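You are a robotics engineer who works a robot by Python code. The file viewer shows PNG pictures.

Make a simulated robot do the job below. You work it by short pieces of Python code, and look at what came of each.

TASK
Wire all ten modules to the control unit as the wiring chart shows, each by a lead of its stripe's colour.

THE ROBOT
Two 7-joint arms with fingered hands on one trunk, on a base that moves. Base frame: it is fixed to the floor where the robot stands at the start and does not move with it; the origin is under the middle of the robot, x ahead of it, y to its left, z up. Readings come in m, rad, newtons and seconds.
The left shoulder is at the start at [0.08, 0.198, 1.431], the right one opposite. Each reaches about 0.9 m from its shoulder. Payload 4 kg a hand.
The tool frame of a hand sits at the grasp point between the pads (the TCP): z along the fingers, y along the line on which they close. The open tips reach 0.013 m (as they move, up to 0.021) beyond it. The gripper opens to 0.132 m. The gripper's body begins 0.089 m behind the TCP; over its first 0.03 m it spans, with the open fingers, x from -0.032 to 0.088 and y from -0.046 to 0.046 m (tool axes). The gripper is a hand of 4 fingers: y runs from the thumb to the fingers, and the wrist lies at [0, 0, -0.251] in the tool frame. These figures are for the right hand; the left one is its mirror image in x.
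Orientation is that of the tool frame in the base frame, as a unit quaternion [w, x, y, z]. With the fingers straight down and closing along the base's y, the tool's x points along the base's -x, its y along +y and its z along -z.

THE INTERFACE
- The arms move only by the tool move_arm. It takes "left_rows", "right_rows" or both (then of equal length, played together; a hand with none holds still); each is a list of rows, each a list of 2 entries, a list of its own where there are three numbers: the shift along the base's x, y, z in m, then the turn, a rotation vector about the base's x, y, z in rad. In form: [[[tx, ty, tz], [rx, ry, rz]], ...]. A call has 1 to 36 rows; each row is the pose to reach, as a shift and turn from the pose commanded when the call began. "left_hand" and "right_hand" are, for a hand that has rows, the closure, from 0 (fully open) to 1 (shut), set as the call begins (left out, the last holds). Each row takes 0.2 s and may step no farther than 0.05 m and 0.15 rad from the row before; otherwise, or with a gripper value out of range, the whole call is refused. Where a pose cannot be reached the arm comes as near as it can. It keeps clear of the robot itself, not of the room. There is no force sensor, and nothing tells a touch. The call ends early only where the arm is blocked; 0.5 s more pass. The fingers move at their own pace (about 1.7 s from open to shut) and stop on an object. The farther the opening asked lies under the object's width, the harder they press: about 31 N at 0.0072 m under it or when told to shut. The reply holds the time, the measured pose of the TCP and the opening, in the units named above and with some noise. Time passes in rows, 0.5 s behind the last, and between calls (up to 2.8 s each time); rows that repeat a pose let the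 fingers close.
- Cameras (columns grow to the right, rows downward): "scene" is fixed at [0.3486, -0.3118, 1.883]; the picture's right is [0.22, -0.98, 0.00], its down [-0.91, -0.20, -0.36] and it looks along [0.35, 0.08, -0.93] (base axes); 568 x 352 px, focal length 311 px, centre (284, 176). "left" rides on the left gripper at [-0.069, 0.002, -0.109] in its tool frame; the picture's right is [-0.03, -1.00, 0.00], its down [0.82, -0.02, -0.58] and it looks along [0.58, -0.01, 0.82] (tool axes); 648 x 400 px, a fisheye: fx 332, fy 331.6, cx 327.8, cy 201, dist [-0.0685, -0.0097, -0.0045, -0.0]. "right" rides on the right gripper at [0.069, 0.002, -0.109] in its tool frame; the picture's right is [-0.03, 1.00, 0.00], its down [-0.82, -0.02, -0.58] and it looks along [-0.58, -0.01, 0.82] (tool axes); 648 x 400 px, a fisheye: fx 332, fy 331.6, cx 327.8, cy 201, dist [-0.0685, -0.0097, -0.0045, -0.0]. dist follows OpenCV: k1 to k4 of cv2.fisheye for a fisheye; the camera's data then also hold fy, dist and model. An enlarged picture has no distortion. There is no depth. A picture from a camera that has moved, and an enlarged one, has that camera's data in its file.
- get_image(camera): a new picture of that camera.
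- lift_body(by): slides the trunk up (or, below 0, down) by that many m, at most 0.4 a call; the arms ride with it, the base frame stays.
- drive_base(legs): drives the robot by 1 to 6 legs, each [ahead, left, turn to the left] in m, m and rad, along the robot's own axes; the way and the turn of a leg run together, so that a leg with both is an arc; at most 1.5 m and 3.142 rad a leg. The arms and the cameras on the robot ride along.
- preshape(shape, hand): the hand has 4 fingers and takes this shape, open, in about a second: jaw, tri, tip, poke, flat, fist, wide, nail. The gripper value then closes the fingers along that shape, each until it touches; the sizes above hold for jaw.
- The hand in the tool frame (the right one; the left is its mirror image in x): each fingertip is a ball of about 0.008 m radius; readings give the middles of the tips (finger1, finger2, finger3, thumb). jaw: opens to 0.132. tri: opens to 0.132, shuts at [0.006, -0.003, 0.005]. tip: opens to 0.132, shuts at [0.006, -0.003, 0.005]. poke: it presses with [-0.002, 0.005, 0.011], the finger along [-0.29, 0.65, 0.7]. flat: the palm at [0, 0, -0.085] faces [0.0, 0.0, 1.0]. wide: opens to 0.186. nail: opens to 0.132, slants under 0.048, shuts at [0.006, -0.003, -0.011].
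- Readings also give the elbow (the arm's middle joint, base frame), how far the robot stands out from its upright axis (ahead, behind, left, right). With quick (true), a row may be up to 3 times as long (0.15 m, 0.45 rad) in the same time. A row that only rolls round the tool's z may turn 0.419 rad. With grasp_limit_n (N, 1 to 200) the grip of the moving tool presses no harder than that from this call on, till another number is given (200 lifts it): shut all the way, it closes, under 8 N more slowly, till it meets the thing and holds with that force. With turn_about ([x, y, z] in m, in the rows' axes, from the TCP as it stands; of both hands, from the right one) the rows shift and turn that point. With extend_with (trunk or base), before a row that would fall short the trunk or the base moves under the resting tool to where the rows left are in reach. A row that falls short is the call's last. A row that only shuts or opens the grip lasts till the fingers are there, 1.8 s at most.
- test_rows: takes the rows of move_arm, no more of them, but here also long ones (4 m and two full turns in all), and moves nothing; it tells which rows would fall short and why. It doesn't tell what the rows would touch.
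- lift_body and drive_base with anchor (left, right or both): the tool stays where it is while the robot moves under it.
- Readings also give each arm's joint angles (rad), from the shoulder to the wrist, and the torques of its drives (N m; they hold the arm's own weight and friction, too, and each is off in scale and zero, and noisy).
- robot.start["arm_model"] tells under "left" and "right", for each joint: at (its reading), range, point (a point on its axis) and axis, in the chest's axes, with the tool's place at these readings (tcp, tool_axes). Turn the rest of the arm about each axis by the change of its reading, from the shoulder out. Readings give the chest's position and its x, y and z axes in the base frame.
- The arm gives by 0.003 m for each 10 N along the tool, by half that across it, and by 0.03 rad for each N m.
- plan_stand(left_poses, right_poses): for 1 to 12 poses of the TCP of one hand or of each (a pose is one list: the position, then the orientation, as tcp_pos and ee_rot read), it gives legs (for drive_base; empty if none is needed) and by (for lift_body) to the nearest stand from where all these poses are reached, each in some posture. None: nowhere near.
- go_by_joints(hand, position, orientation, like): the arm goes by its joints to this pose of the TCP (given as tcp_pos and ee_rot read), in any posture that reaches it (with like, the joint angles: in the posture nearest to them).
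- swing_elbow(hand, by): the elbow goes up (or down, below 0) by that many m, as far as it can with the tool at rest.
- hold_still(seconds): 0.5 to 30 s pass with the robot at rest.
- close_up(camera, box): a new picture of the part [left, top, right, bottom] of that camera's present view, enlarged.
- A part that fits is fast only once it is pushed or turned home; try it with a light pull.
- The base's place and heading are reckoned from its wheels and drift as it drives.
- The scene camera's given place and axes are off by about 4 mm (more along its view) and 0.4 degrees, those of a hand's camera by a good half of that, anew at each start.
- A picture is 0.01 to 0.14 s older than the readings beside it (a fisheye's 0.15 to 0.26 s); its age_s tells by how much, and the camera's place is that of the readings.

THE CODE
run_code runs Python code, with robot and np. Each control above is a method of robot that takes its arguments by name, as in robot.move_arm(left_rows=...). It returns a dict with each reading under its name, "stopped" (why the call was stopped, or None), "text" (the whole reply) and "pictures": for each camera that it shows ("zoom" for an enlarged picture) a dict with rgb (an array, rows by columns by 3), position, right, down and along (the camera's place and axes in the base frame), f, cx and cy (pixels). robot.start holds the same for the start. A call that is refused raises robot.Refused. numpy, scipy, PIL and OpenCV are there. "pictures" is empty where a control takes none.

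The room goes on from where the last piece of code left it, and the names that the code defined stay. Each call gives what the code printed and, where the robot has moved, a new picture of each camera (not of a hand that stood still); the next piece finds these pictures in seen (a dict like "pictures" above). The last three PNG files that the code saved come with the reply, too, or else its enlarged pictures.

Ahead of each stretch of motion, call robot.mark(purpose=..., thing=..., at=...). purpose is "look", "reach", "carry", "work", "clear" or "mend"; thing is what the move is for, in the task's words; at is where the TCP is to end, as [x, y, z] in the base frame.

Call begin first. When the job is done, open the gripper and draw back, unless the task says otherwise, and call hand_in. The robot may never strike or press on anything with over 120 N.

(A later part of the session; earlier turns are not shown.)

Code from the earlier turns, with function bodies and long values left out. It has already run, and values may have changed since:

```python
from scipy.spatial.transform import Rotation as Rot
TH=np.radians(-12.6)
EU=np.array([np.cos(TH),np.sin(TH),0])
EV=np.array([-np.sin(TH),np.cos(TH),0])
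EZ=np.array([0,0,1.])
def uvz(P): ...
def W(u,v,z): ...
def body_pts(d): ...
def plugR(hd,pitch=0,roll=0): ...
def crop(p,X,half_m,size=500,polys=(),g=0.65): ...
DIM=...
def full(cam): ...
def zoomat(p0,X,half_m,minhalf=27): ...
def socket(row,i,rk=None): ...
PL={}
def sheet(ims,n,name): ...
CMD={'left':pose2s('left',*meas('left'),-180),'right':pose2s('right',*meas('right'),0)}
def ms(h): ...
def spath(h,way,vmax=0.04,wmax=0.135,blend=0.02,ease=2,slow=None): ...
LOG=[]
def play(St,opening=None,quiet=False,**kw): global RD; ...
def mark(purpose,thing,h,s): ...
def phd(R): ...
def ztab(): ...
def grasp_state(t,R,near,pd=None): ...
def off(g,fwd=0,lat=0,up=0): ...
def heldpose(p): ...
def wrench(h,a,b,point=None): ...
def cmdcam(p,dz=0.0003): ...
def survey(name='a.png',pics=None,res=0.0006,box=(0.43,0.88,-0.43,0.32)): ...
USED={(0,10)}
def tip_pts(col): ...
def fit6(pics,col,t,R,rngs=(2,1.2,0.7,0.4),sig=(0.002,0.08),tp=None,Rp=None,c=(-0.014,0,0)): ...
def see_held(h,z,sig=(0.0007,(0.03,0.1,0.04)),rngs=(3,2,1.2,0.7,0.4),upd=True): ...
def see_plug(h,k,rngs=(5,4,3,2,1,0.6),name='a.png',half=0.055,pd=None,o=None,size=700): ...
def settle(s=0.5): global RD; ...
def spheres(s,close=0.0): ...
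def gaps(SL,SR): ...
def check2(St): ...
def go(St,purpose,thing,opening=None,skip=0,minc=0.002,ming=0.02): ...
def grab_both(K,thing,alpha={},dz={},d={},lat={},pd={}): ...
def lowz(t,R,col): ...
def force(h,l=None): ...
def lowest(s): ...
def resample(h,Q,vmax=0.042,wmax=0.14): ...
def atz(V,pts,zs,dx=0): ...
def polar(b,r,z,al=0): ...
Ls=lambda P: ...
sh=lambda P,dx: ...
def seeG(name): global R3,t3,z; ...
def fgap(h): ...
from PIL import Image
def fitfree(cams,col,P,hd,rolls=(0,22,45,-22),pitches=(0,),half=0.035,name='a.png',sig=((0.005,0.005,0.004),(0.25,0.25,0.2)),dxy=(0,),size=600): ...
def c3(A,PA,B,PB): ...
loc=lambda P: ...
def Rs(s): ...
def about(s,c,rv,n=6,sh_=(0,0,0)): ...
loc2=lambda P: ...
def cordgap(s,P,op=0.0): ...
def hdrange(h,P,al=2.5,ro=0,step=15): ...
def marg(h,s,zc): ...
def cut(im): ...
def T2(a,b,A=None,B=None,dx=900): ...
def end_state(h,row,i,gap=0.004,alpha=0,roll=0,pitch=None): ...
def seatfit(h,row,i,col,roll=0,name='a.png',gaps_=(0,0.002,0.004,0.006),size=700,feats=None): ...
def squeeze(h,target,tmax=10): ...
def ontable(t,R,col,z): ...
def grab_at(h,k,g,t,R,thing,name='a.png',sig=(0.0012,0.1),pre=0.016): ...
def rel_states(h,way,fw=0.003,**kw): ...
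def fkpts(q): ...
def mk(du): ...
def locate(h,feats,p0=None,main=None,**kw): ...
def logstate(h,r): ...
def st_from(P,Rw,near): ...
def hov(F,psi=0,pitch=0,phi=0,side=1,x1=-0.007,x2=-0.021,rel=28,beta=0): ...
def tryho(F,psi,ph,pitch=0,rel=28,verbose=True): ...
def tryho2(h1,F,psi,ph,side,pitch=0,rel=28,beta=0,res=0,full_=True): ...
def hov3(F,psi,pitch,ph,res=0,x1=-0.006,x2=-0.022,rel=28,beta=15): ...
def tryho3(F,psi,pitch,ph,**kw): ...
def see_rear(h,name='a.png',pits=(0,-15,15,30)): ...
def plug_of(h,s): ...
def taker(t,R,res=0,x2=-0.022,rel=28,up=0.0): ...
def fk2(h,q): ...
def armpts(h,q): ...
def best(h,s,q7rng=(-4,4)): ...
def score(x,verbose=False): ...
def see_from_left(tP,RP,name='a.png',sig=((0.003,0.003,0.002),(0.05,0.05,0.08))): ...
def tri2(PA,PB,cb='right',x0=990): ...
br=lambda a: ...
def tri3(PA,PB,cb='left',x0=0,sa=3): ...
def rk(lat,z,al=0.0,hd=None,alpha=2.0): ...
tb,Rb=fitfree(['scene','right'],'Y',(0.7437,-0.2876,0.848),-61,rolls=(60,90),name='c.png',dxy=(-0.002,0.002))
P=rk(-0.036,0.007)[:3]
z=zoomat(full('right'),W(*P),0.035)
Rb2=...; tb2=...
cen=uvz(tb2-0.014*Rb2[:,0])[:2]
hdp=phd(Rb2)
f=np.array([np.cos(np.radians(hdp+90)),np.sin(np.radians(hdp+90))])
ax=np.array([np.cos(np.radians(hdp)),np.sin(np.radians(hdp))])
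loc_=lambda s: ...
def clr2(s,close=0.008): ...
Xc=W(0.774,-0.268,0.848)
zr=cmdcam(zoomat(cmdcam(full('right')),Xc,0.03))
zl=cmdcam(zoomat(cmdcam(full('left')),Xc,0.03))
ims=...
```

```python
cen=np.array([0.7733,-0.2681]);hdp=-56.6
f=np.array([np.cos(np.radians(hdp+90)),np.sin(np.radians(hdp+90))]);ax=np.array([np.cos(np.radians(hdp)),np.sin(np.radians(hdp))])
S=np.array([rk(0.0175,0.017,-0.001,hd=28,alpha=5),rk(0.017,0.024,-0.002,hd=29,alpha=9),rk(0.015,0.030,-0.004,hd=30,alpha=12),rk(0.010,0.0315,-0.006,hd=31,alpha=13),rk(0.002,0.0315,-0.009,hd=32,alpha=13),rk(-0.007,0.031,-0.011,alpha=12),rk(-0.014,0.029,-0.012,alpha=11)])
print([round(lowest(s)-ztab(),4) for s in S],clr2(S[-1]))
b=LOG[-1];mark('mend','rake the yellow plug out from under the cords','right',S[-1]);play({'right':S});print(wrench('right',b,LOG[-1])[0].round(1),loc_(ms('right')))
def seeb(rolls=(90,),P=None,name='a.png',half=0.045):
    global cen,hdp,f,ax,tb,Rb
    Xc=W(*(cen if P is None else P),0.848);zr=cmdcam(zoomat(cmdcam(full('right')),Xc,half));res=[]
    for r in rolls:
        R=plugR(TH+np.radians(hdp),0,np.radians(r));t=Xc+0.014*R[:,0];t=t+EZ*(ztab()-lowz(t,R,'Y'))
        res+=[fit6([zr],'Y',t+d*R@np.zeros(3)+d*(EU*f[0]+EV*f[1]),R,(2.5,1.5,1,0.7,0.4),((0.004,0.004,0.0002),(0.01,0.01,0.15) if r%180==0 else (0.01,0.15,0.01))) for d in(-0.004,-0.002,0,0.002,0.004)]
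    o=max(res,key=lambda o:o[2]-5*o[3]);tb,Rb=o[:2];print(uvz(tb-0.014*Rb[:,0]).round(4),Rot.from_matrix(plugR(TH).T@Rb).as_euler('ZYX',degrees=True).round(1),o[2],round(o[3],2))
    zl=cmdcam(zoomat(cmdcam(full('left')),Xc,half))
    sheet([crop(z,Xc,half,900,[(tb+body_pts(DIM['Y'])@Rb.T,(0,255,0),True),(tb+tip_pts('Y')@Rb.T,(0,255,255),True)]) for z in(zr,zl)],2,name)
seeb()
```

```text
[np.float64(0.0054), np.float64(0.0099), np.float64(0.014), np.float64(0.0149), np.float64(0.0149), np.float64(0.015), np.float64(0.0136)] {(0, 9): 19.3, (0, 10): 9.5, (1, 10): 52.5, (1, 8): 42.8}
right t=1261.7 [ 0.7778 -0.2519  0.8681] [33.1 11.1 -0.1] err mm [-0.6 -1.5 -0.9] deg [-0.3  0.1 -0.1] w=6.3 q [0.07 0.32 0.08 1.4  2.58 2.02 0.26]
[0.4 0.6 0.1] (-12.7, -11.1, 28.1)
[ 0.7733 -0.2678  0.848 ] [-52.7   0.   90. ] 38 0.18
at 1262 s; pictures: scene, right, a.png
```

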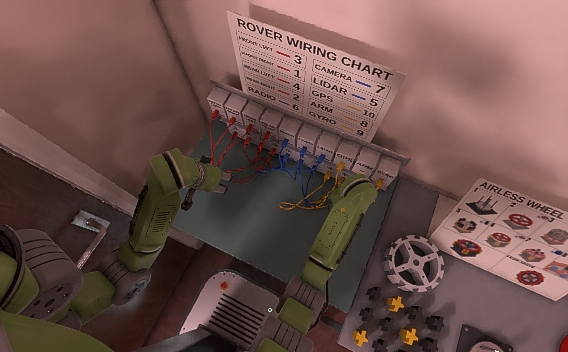

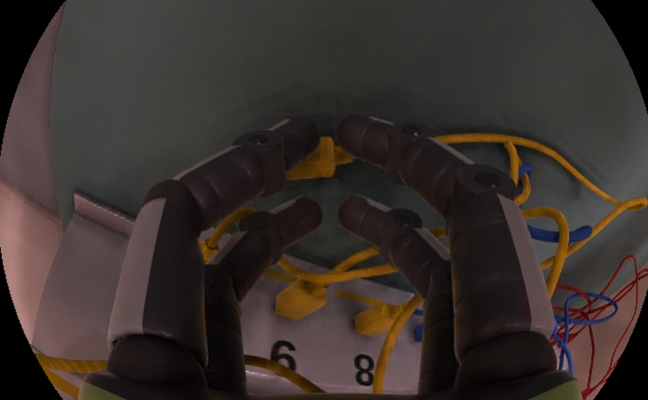

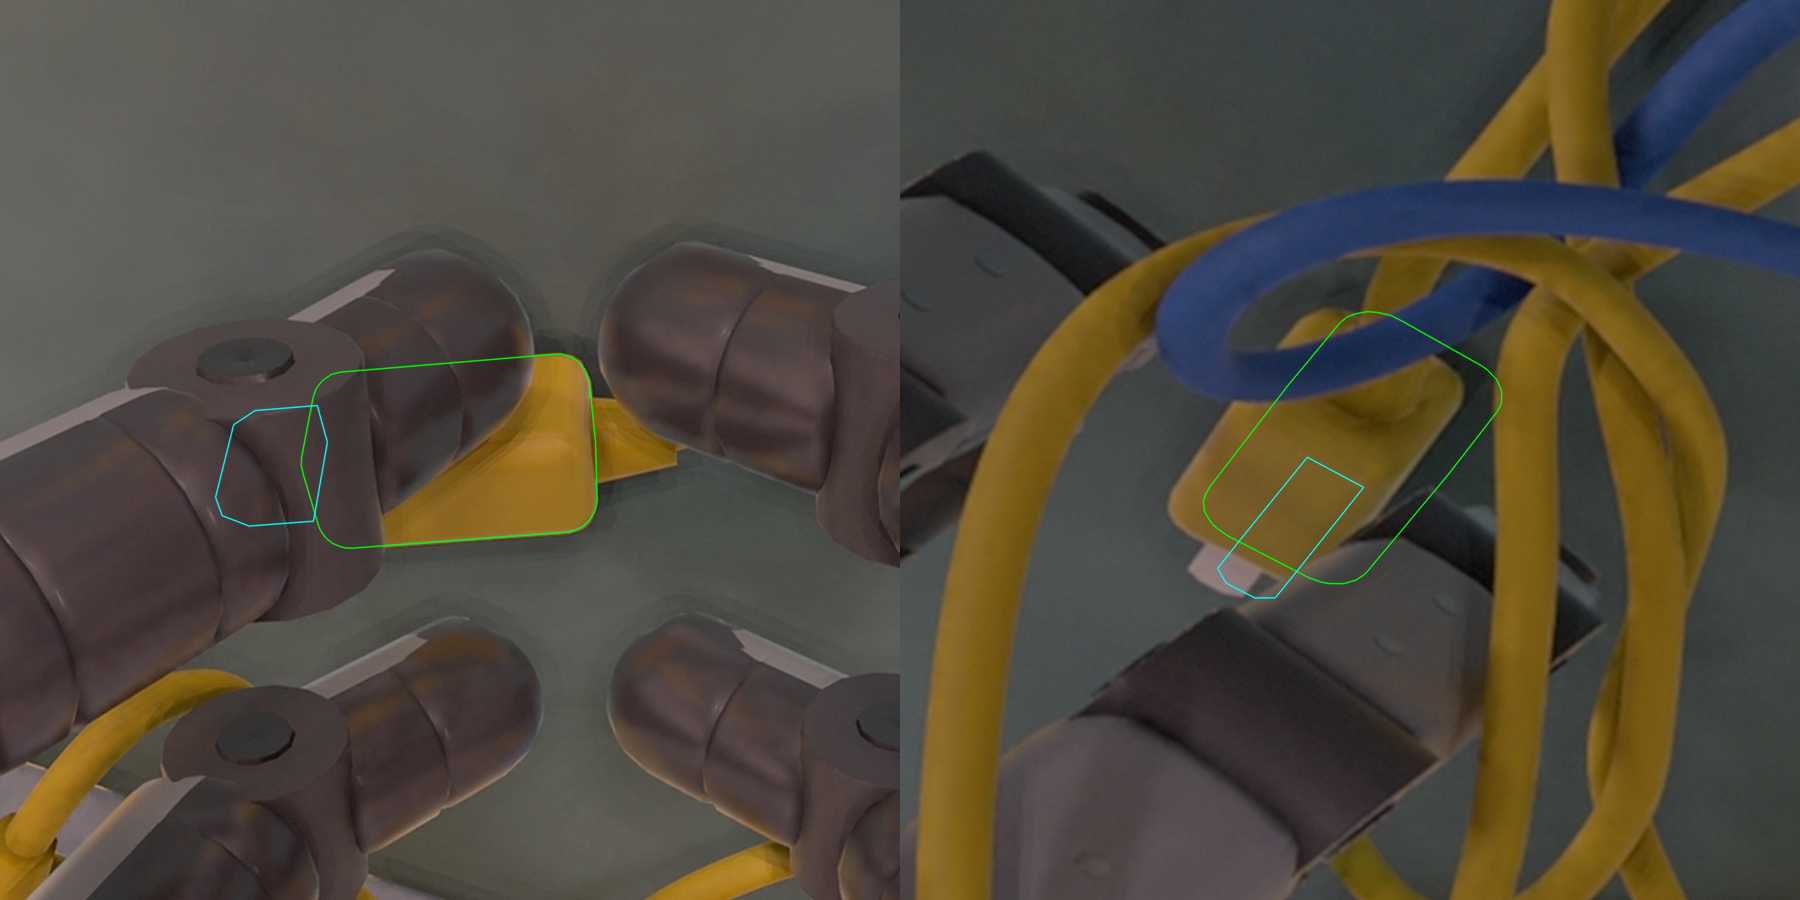

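```python
cen=np.array([0.7733,-0.2679]);hdp=-55.5
f=np.array([np.cos(np.radians(hdp+90)),np.sin(np.radians(hdp+90))]);ax=np.array([np.cos(np.radians(hdp)),np.sin(np.radians(hdp))])
al=-0.0115
S=np.array([rk(-0.018,0.025,al,alpha=8),rk(-0.019,0.018,al,alpha=4.5),rk(-0.019,0.0118,al,alpha=2),rk(-0.017,0.0115,al),rk(-0.0145,0.0125,al),rk(-0.0115,0.015,al),rk(-0.008,0.0175,al),rk(-0.004,0.019,al),rk(0.0005,0.019,al)])
print([clr2(s)[(0,10)] for s in S])
b=LOG[-1];mark('work','tip the yellow plug flat','right',S[-1]);play({'right':S});print(wrench('right',b,LOG[-1])[0].round(1),loc_(ms('right')))
seeb((0,30,60,90,120,150),P=cen-0.014*f)
```

```text
[6.6, 3.9, 3.5, 2.9, 2.5, 2.7, 3.9, 5.8, 8.1]
right t=1264.0 [ 0.7667 -0.2593  0.8581] [34.3  2.3  0. ] err mm [ 0.4 -0.6 -0.9] deg [-0.2  0.3  0. ] w=6.2 q [0.04 0.39 0.08 1.29 2.43 2.14 0.19]
[-0.9 -0.6 -0.5] (0.5, -10.8, 18.1)
[ 0.7648 -0.2738  0.8491] [-51.4  -2.4 119.8] 41 1.13
at 1264 s; pictures: scene, right, a.png
```

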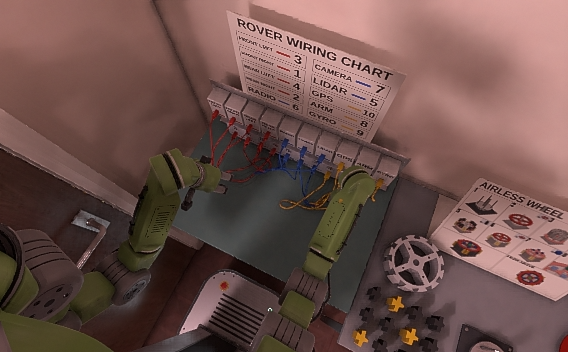

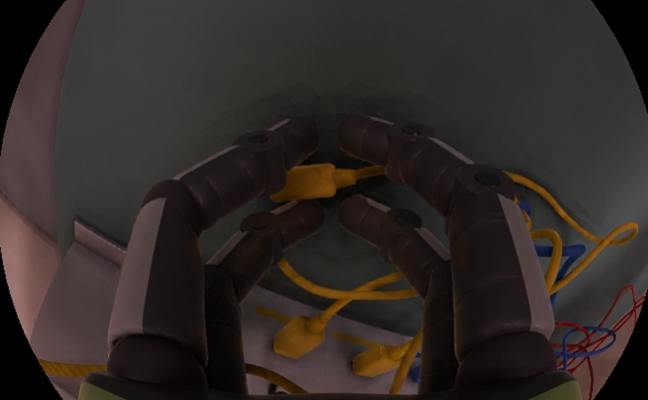

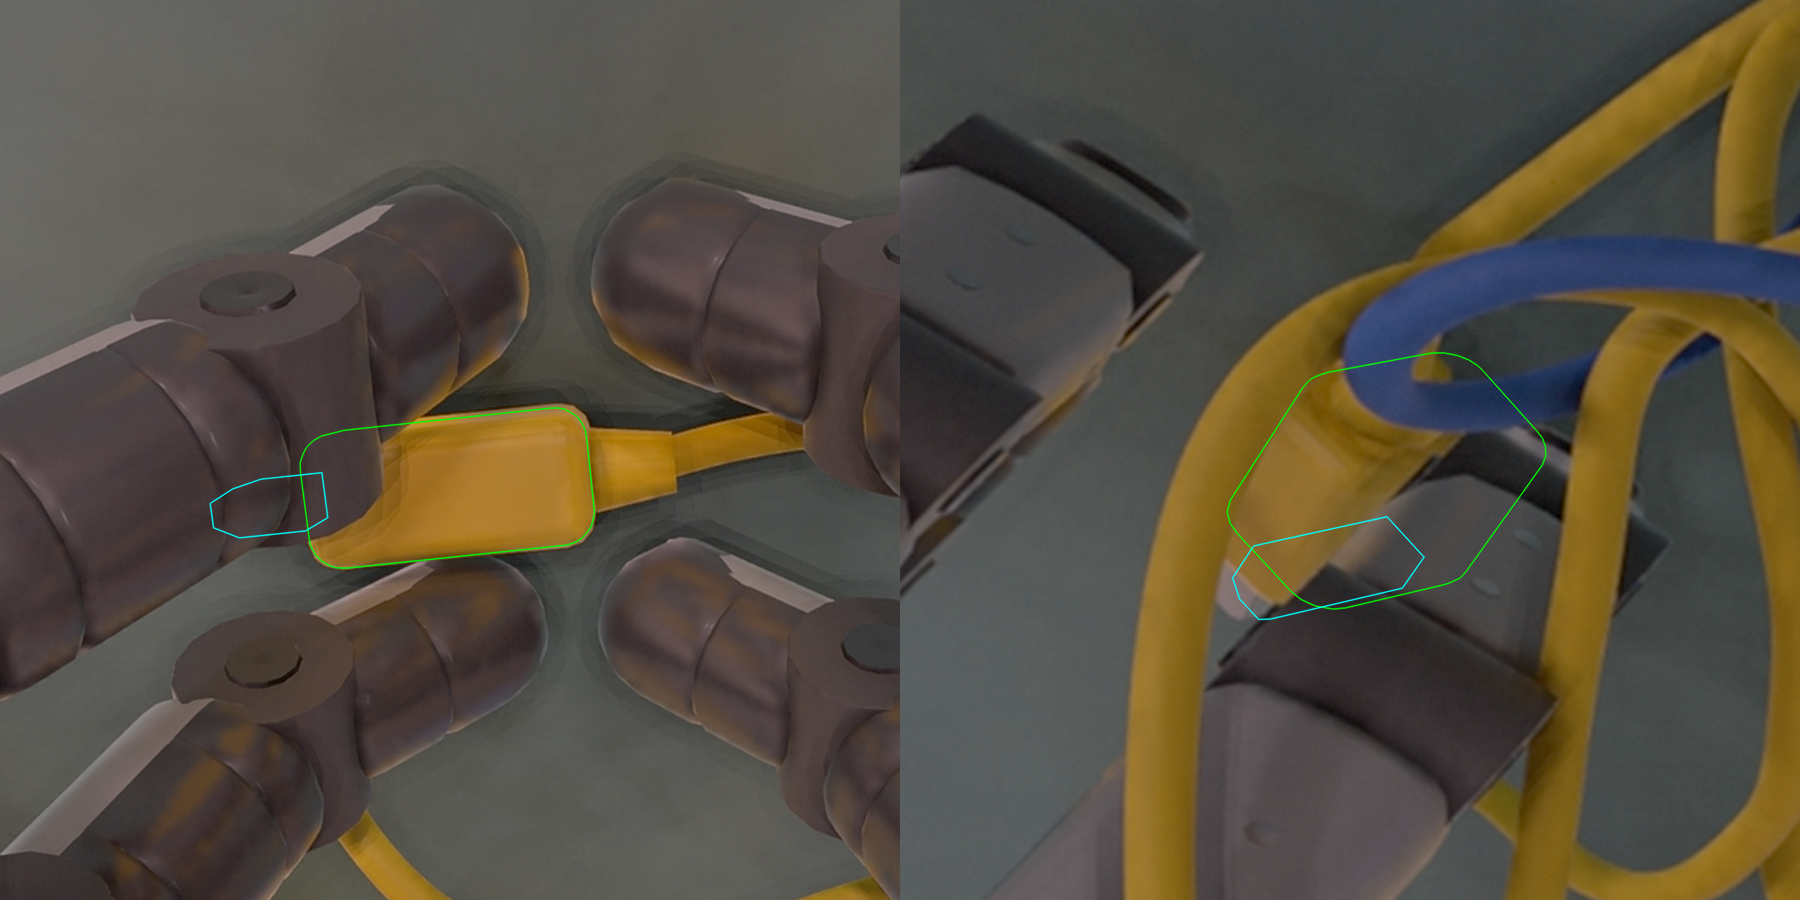

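```python
S=np.array([rk(0.004,0.0205,al),rk(0.0075,0.021,al)])
b=LOG[-1];play({'right':S});print(wrench('right',b,LOG[-1])[0].round(1),loc_(ms('right')))
seeb((0,120,135,150,165),P=cen-0.017*f)
```

```text
right t=1265.0 [ 0.7598 -0.2637  0.861 ] [34.2  2.3  0. ] err mm [-0.8 -1.  -0. ] deg [-0.3  0.3  0. ] w=6.2 q [0.05 0.36 0.1  1.31 2.41 2.17 0.16]
[-1.2 -0.2  1. ] (8.7, -11.1, 21.0)
[ 0.7577 -0.2781  0.849 ] [-54.   -0.9 120.3] 58 0.52
at 1265 s; pictures: scene, right, a.png
```

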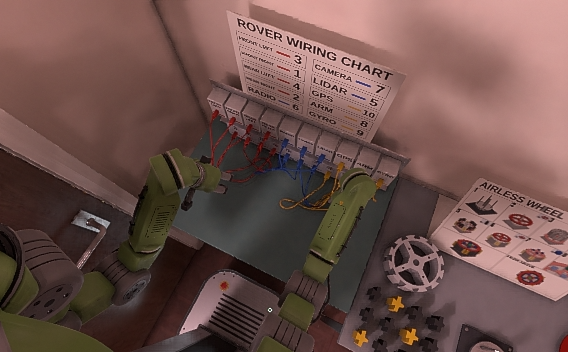

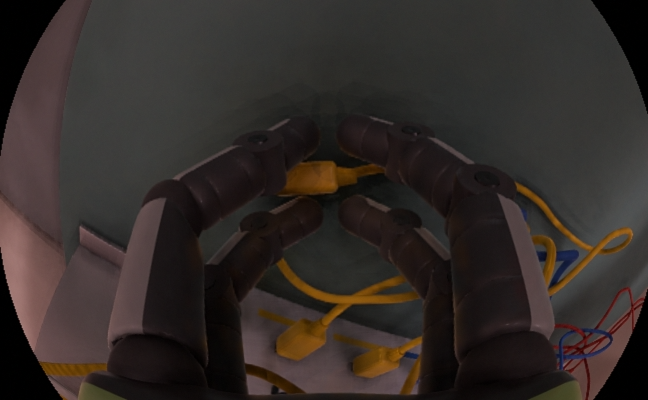

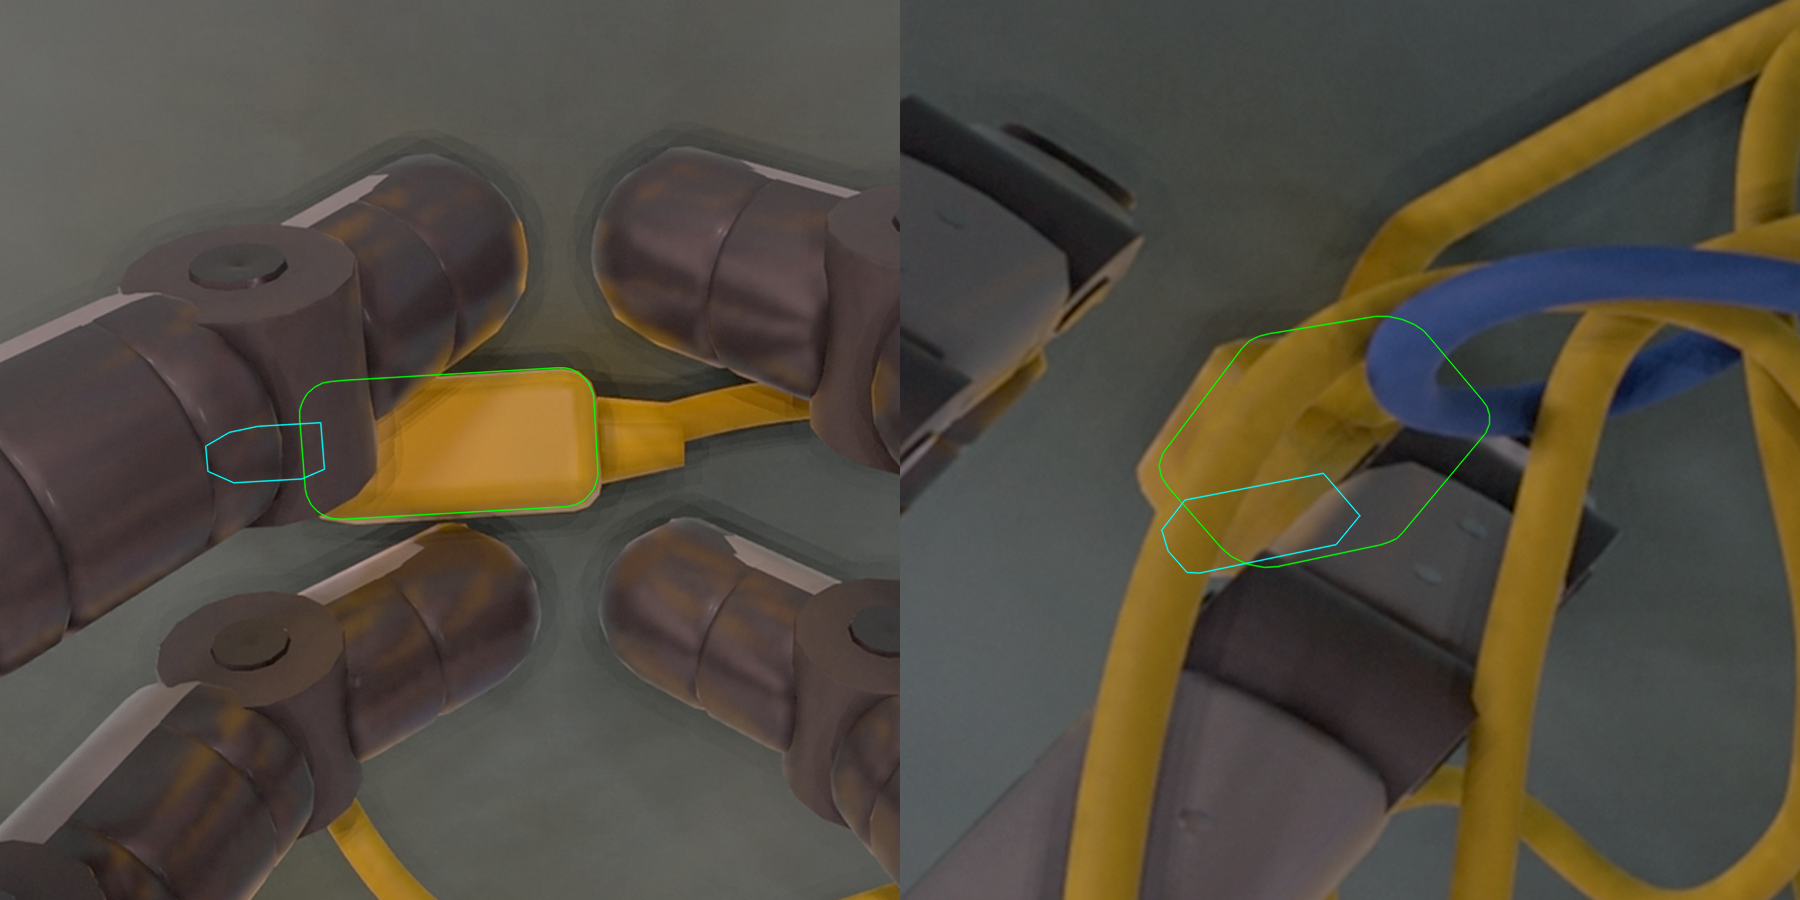

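```python
S1=[rk(0.003,0.0198,-0.010),rk(-0.002,0.016,-0.006),rk(-0.003,0.0118,-0.003),rk(0.002,0.0112,-0.003)]
print([clr2(s)[(0,10)] for s in S1])
c=CMD['right'].copy();CMD['right']=S1[-1]
e=np.array([0.662,-0.277,ztab()+0.0112,24,2,0])
S2=spath('right',[rk(0.022,0.0112,-0.005,hd=29),e],vmax=0.014,blend=0.01);CMD['right']=c
S=np.r_[S1,S2];print(len(S),check2({'right':S}))
b=LOG[-1];mark('work','rake the yellow plug out from under the cords','right',S[-1]);play({'right':S});settle();print(wrench('right',b,LOG[-1])[0].round(1))
hdp=-66.;f=np.array([np.cos(np.radians(hdp+90)),np.sin(np.radians(hdp+90))]);ax=np.array([np.cos(np.radians(hdp)),np.sin(np.radians(hdp))]);cen=e[:2]-0.0146*f
seeb((0,90,120,60))
C=survey('c.png',res=0.0005,box=(0.45,0.88,-0.43,0.0))
```

```text
[8.8, 1.7, -1.6, 2.5]
14 every row is in reach
right fingertips at the last pose, as now bent (base frame): [[0.548, -0.414, 0.85], [0.583, -0.406, 0.851], [0.587, -0.426, 0.851], [0.552, -0.434, 0.85]]
right t=1268.2 [ 0.662  -0.279   0.8508] [24.1  1.9 -0.4] err mm [ 0.  -2.  -0.5] deg [ 0.1 -0.1 -0.4] w=5.8 q [0.09 0.01 0.19 1.66 2.31 2.3  0.22]
[-0.8 -0.3 -3.3]
[ 0.6498 -0.2849  0.8491] [-81.3   8.7 118.8] 34 0.84
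0 R [0.8558 0.19  ] 0 n 51 area 218
1 R [0.857  0.1358] 3 n 51 area 238
2 R [0.8448 0.0812] 8 n 29 area 297
3 R [0.8473 0.0281] -4 n 13 area 239
4 B [ 0.8567 -0.0251] 1 n 34 area 248
5 B [ 0.8432 -0.0731] 36 n 20 area 268
6 B [ 0.838  -0.1465] -72 n 28 area 226
7 Y [ 0.8475 -0.1875] 0 n 27 area 237
8 Y [ 0.8586 -0.2415] -2 n 52 area 244
9 Y [ 0.8469 -0.2964] 0 n 25 area 253
10 Y [ 0.7305 -0.1971] 144 n 30 area 559
at 1269 s; pictures: scene, right, a.png, c.png
```

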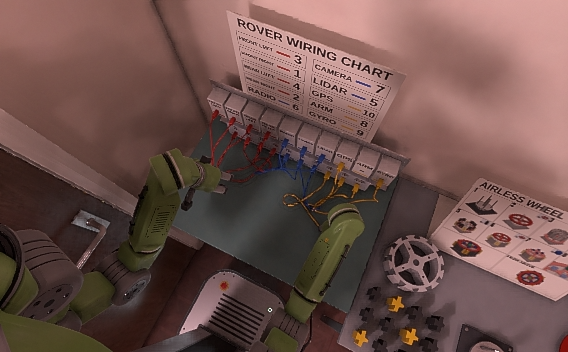

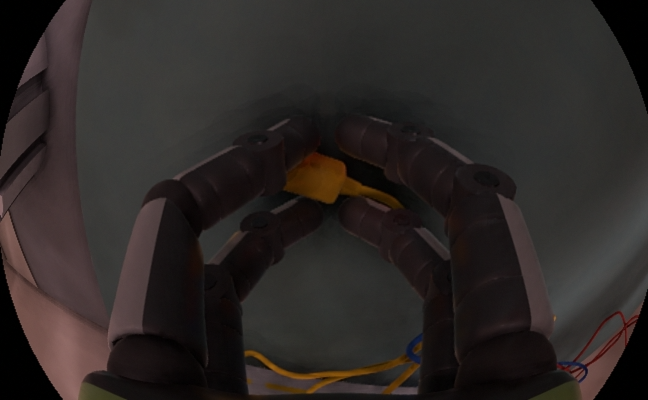

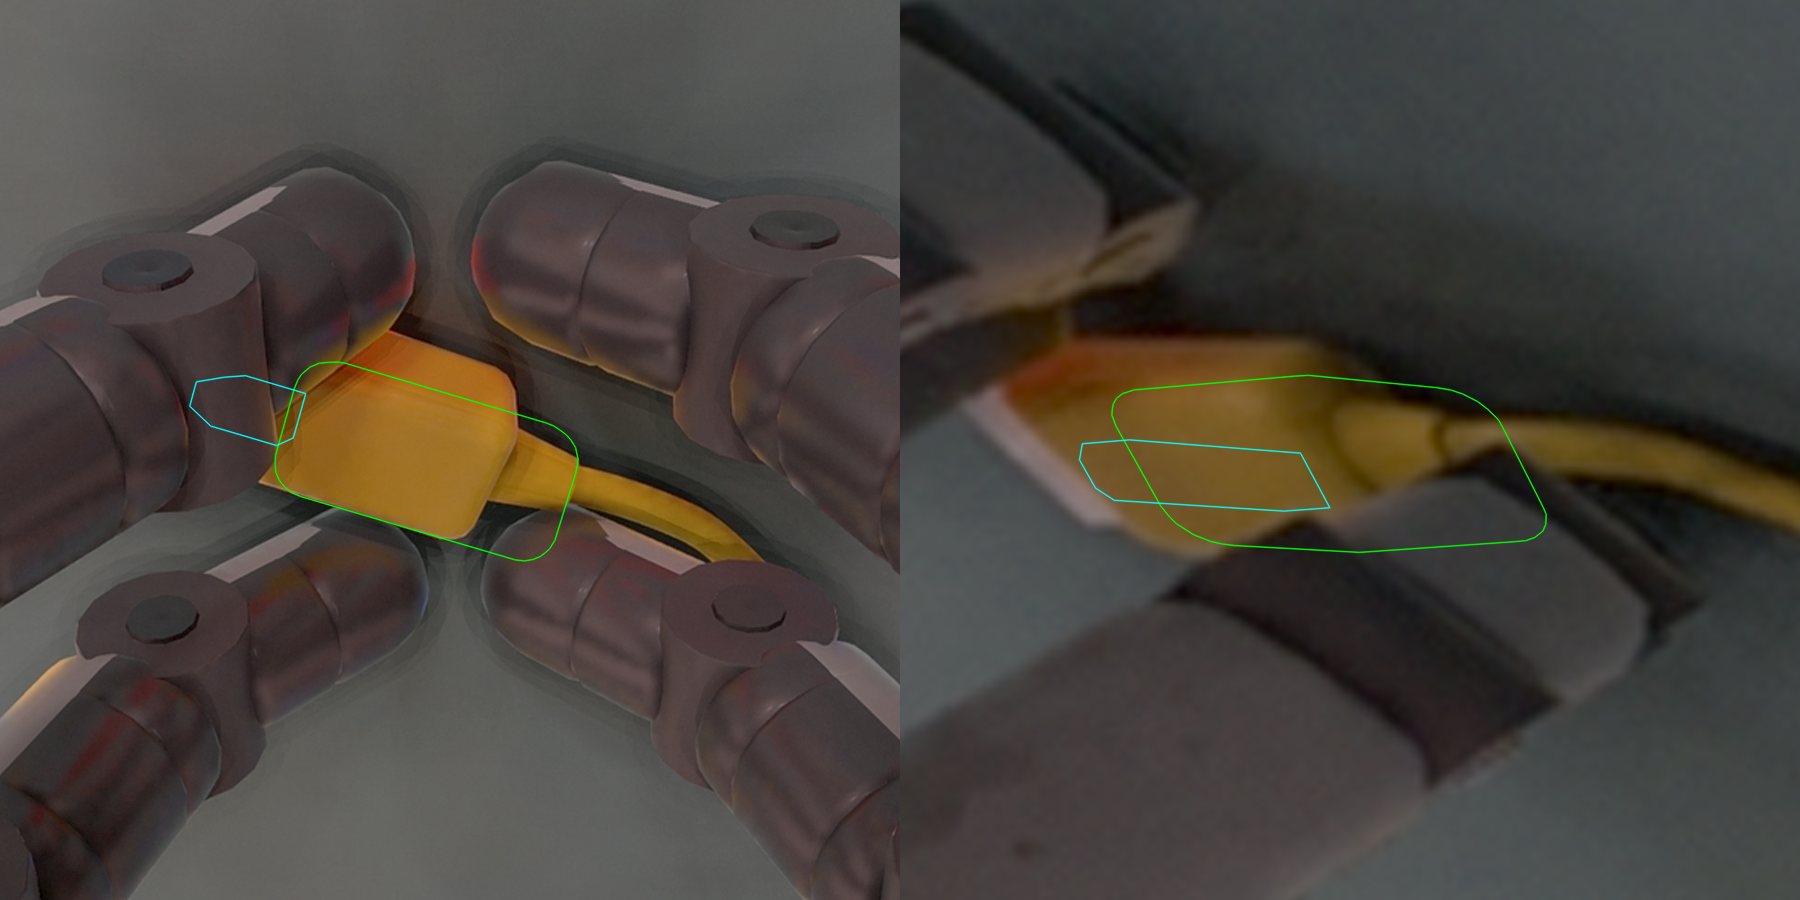

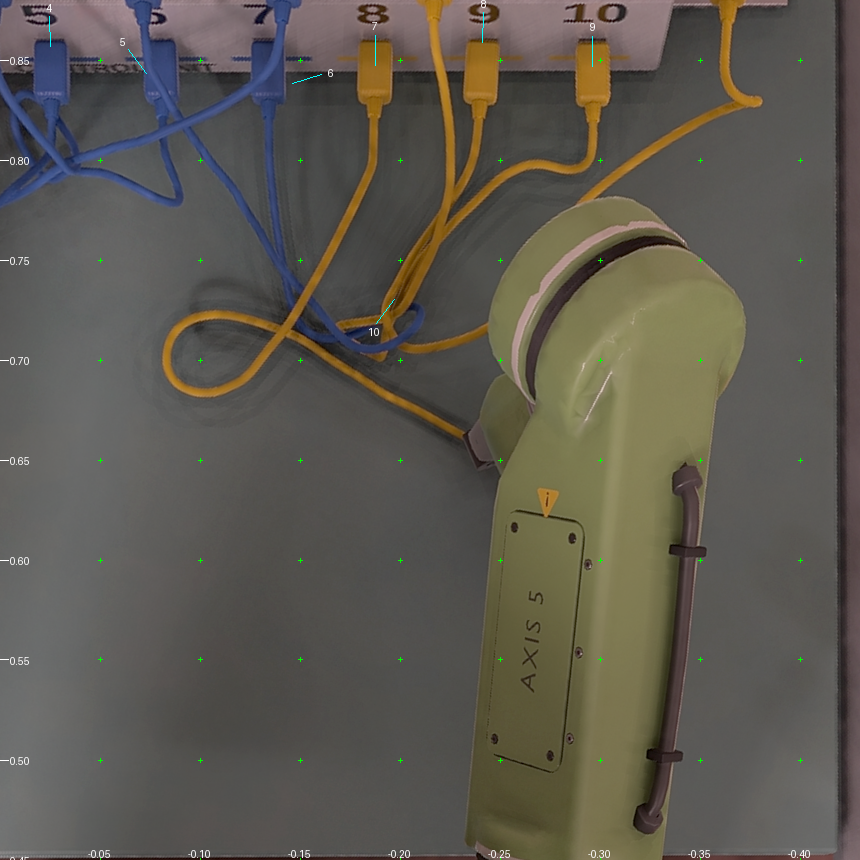

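```python
hdp=-84.;f=np.array([np.cos(np.radians(hdp+90)),np.sin(np.radians(hdp+90))]);cen=np.array([0.648,-0.292])
seeb((0,90))
zr=cmdcam(zoomat(cmdcam(full('right')),tb-0.014*Rb[:,0],0.035))
o=fit6([zr],'Y',tb,Rb,(1.5,1,0.7,0.4),((0.003,0.003,0.0005),(0.15,0.03,0.1)));print(uvz(o[0]).round(4),Rot.from_matrix(plugR(TH).T@o[1]).as_euler('ZYX',degrees=True).round(1),o[2],o[3])
```

```text
[ 0.6495 -0.2919  0.8467] [-87.6   0.   -0. ] 51 0.61
[ 0.65   -0.3058  0.8468] [-87.9   0.3  -4.9] 44 0.8111182530336439
at 1269 s; pictures: a.png
```

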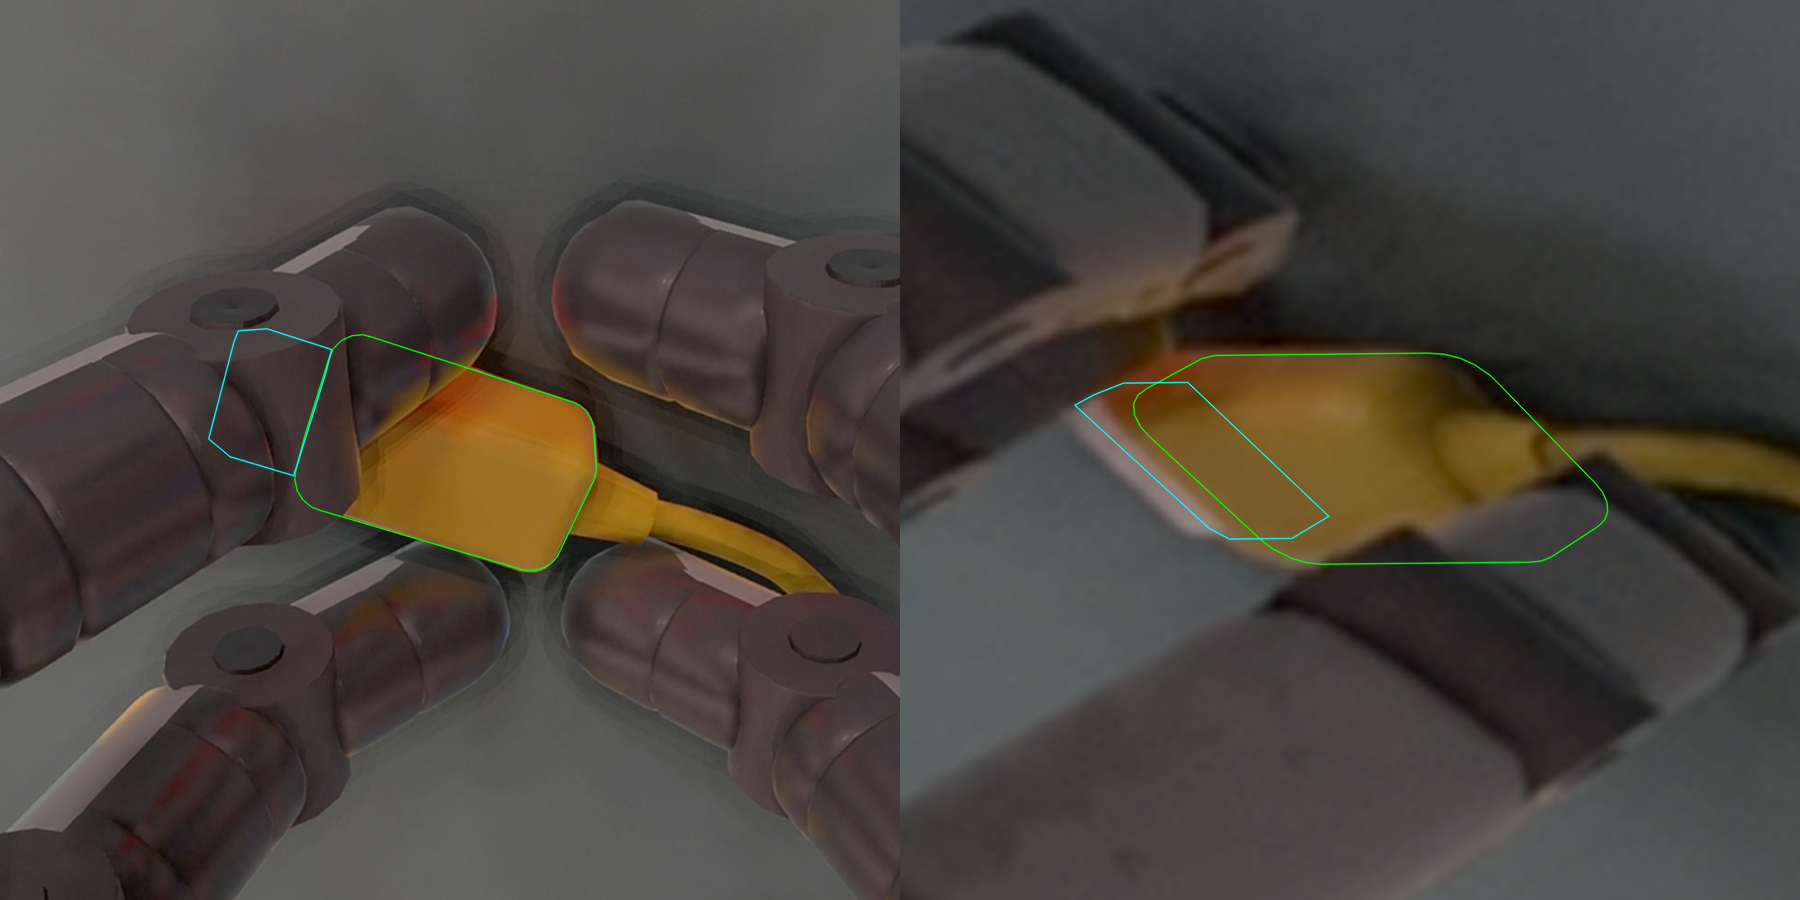

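```python
PL['Y1b']=(tb,Rb);g=grasp_state(tb,Rb,-60);pre=off(g,0,0,0.04);print(g.round(4))
c=CMD['right'].copy()
s1=np.array([0.6665,-0.277,c[2]+0.001,15,2,0]);s2=np.array([0.667,-0.278,c[2]+0.010,10,2,0])
CMD['right']=s2
S=np.r_[[s1,s2],spath('right',[[0.661,-0.281,c[2]+0.034,-5,2.5,0],off(pre,0,0,0.003)],vmax=0.03,wmax=0.14,blend=0.01)];CMD['right']=c
print(len(S),check2({'right':S}),gaps([CMD['left']],S))
mark('reach','yellow plug for ARM','right',S[-1])
play({'right':S[:4]},quiet=True) and play({'right':S[4:]},{'right':0.0235});settle()
t,R,n,z=see_plug('right','Y1b')
C=survey('c.png',res=0.0005,box=(0.45,0.88,-0.43,0.0))
```

```text
[  0.6492  -0.2859   0.8501 -87.5782   2.5      0.    ]
16 every row is in reach
right fingertips at the last pose, as now bent (base frame): [[0.587, -0.389, 0.891], [0.582, -0.424, 0.893], [0.56, -0.42, 0.892], [0.566, -0.384, 0.891]] 0.2165
Traceback (most recent call last):
  File "code537", line 8, in <module>
    play({'right':S[:4]},quiet=True) and play({'right':S[4:]},{'right':0.0235});settle()
    ~~~~^^^^^^^^^^^^^^^^^^^^^^^^^^^^
  File "code31", line 47, in play
    RD=robot.move_arm(**k,**kw);LOG.append({x:y for x,y in RD.items() if x!='pictures'})
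Refused: row 1 steps farther than a row can; nothing moved
at 1269 s; pictures: scene
```

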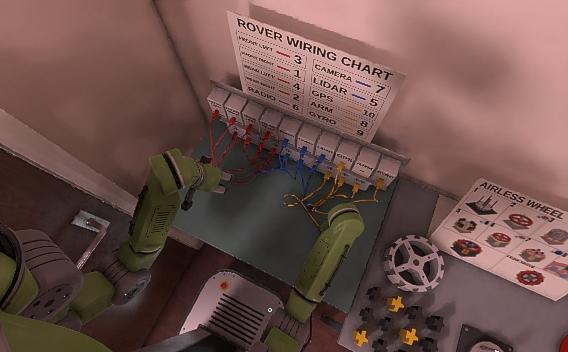

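```python
c=CMD['right'].copy()
s1=np.array([0.6655,-0.277,c[2]+0.001,17,2,0]);s2=np.array([0.6665,-0.278,c[2]+0.009,11,2,0])
CMD['right']=s2
S=np.r_[[s1,s2],spath('right',[[0.661,-0.281,c[2]+0.034,-5,2.5,0],off(pre,0,0,0.003)],vmax=0.03,wmax=0.14,blend=0.01)];CMD['right']=c
mark('reach','yellow plug for ARM','right',S[-1])
play({'right':S[:4]},quiet=True) and play({'right':S[4:]},{'right':0.0235});settle()
t,R,n,z=see_plug('right','Y1b')
C=survey('c.png',res=0.0005,box=(0.45,0.88,-0.43,0.0))
```

```text
right t=1272.6 [ 0.6483 -0.2883  0.893 ] [-87.6   2.4  -0.4] err mm [-0.9 -2.4 -0.1] deg [-0.  -0.1 -0.4] w=23.5 q [0.01 0.1  0.13 1.75 2.01 2.62 1.99]
Y1b right [ 0.6503 -0.3046] hd -101.7 moved [0.2 1.3] n 89 res 0.10 | free dz 1.3 ypr [ 0.4  2.7 -0.3] 90
0 R [0.8561 0.19  ] 0 n 53 area 217
1 R [0.8468 0.1361] 8 n 22 area 238
2 R [0.8446 0.0812] 8 n 27 area 308
3 R [0.8474 0.0293] 0 n 14 area 235
4 B [ 0.8543 -0.0251] 1 n 35 area 242
5 B [ 0.8461 -0.0802] 4 n 29 area 258
6 B [ 0.838  -0.1465] -72 n 29 area 226
7 Y [ 0.8475 -0.1875] 0 n 24 area 236
8 Y [ 0.8471 -0.2412] -4 n 20 area 244
9 Y [ 0.8469 -0.2968] 0 n 28 area 243
10 Y [ 0.7466 -0.207 ] -24 n 23 area 262
at 1273 s; pictures: scene, right, a.png, c.png
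```

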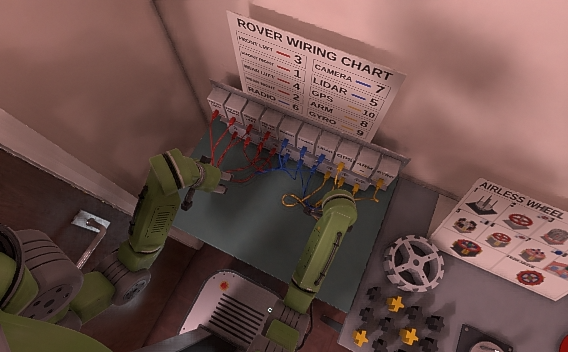

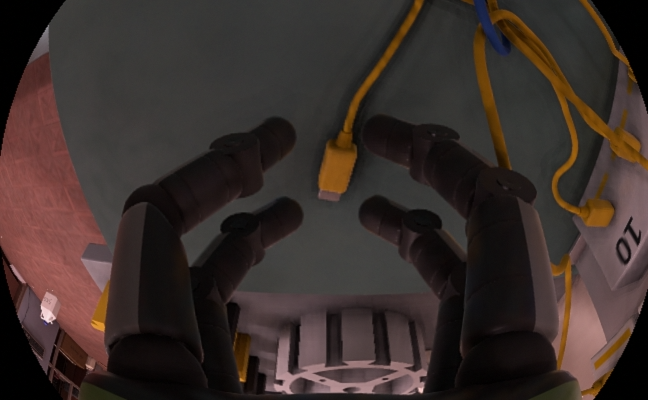

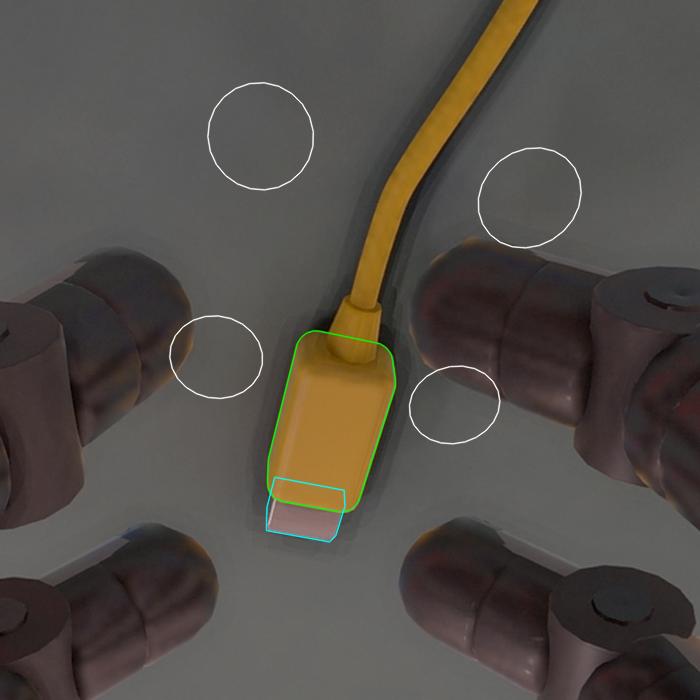

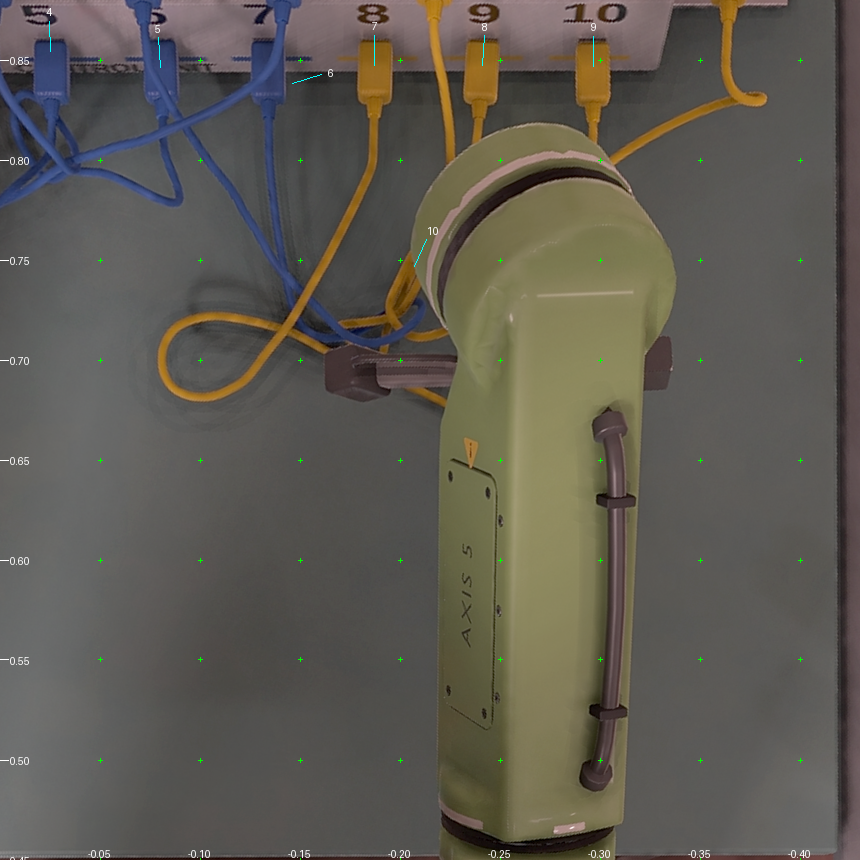

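```python
ok=grab_both({'right':'Y1b'},'yellow plug for ARM');print(ok,fgap('right'),LOG[-1]['right_width'])
```

```text
landing force {'right': array([ 0.5,  0.3, -3.6])}
right [  5.1  12.3 -12.9  -7.7] [-0.6 -0.   1.2]
first [20.6   0.17 -4.62  0.29 -2.69  0.09] 61
held [20.34  0.12 -4.32  0.21 -2.58 -0.41] n 57 res 1.24
True (np.float64(25.2), np.float64(12.8)) 0.0104
at 1276 s; pictures: scene, right, a.png
```

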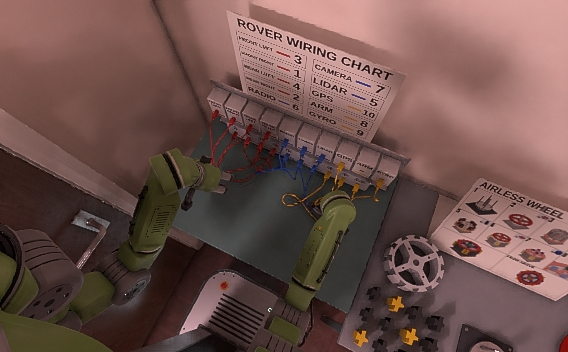

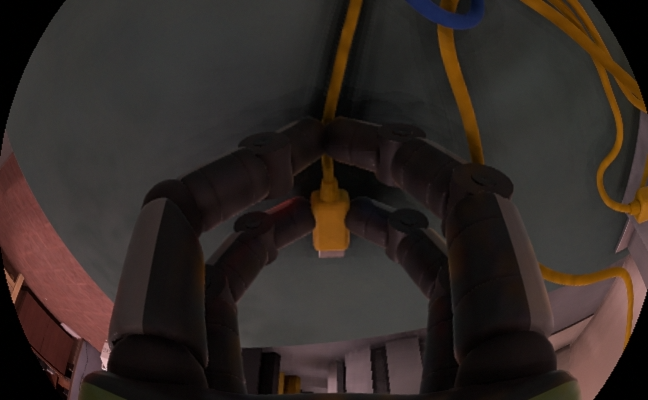

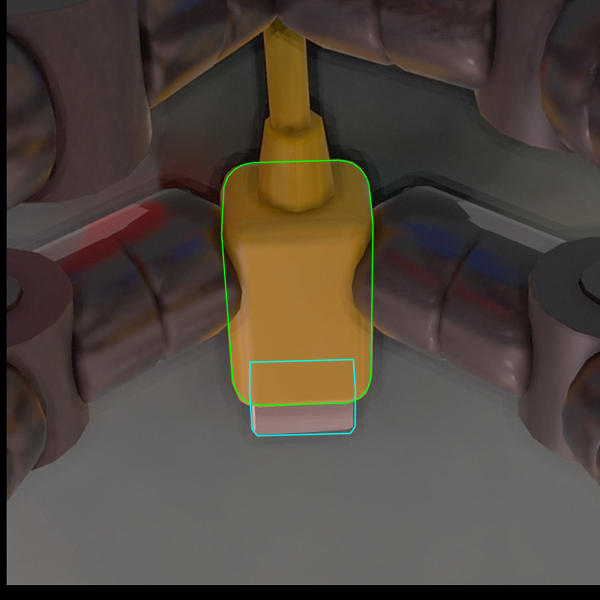

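```python
c=CMD['right'].copy();F0=force('right')
way=[c+[-0.004,0.003,0.025,3,0,0],[0.632,-0.262,0.935,-68,3,0],[0.655,-0.255,0.995,-25,4,0],[0.695,-0.268,1.012,-5,4,0]]
S=spath('right',way,vmax=0.03,blend=0.02)
go({'right':S},'carry','yellow plug to ARM');settle();print(F0,force('right'),fgap('right'))
z=cmdcam(zoomat(cmdcam(full('right')),heldpose(cmdcam(full('right')))[0]-0.014*EU,0.03));t7,R7=see_held('right',z)
X=W(0.71,-0.19,0.92);Z={c_:zoomat(full(c_),X,0.13) for c_ in ('scene','left')}
Image.fromarray(br(Z['left']['rgb'])).resize((900,900),Image.BICUBIC).save('a.png')
Image.fromarray(br(Z['scene']['rgb'])).resize((1136,704),Image.BICUBIC).save('b.png')
```

```text
right t=1279.1 [ 0.6949 -0.2693  1.0115] [-5.2  3.8 -0.3] err mm [-0.1 -1.3 -0.5] deg [-0.2 -0.2 -0.3] w=8.2 q [ 0.03 -0.23  1.13  1.21  1.9   2.79  0.4 ]
[-0.7 -0.   1.6] [-0.6 -0.1  0.1] (np.float64(28.5), np.float64(23.5))
held [20.35 -0.54 -2.88 -1.88  2.44 -2.01] n 57 res 0.65
at 1280 s; pictures: scene, right, a.png, b.png
```

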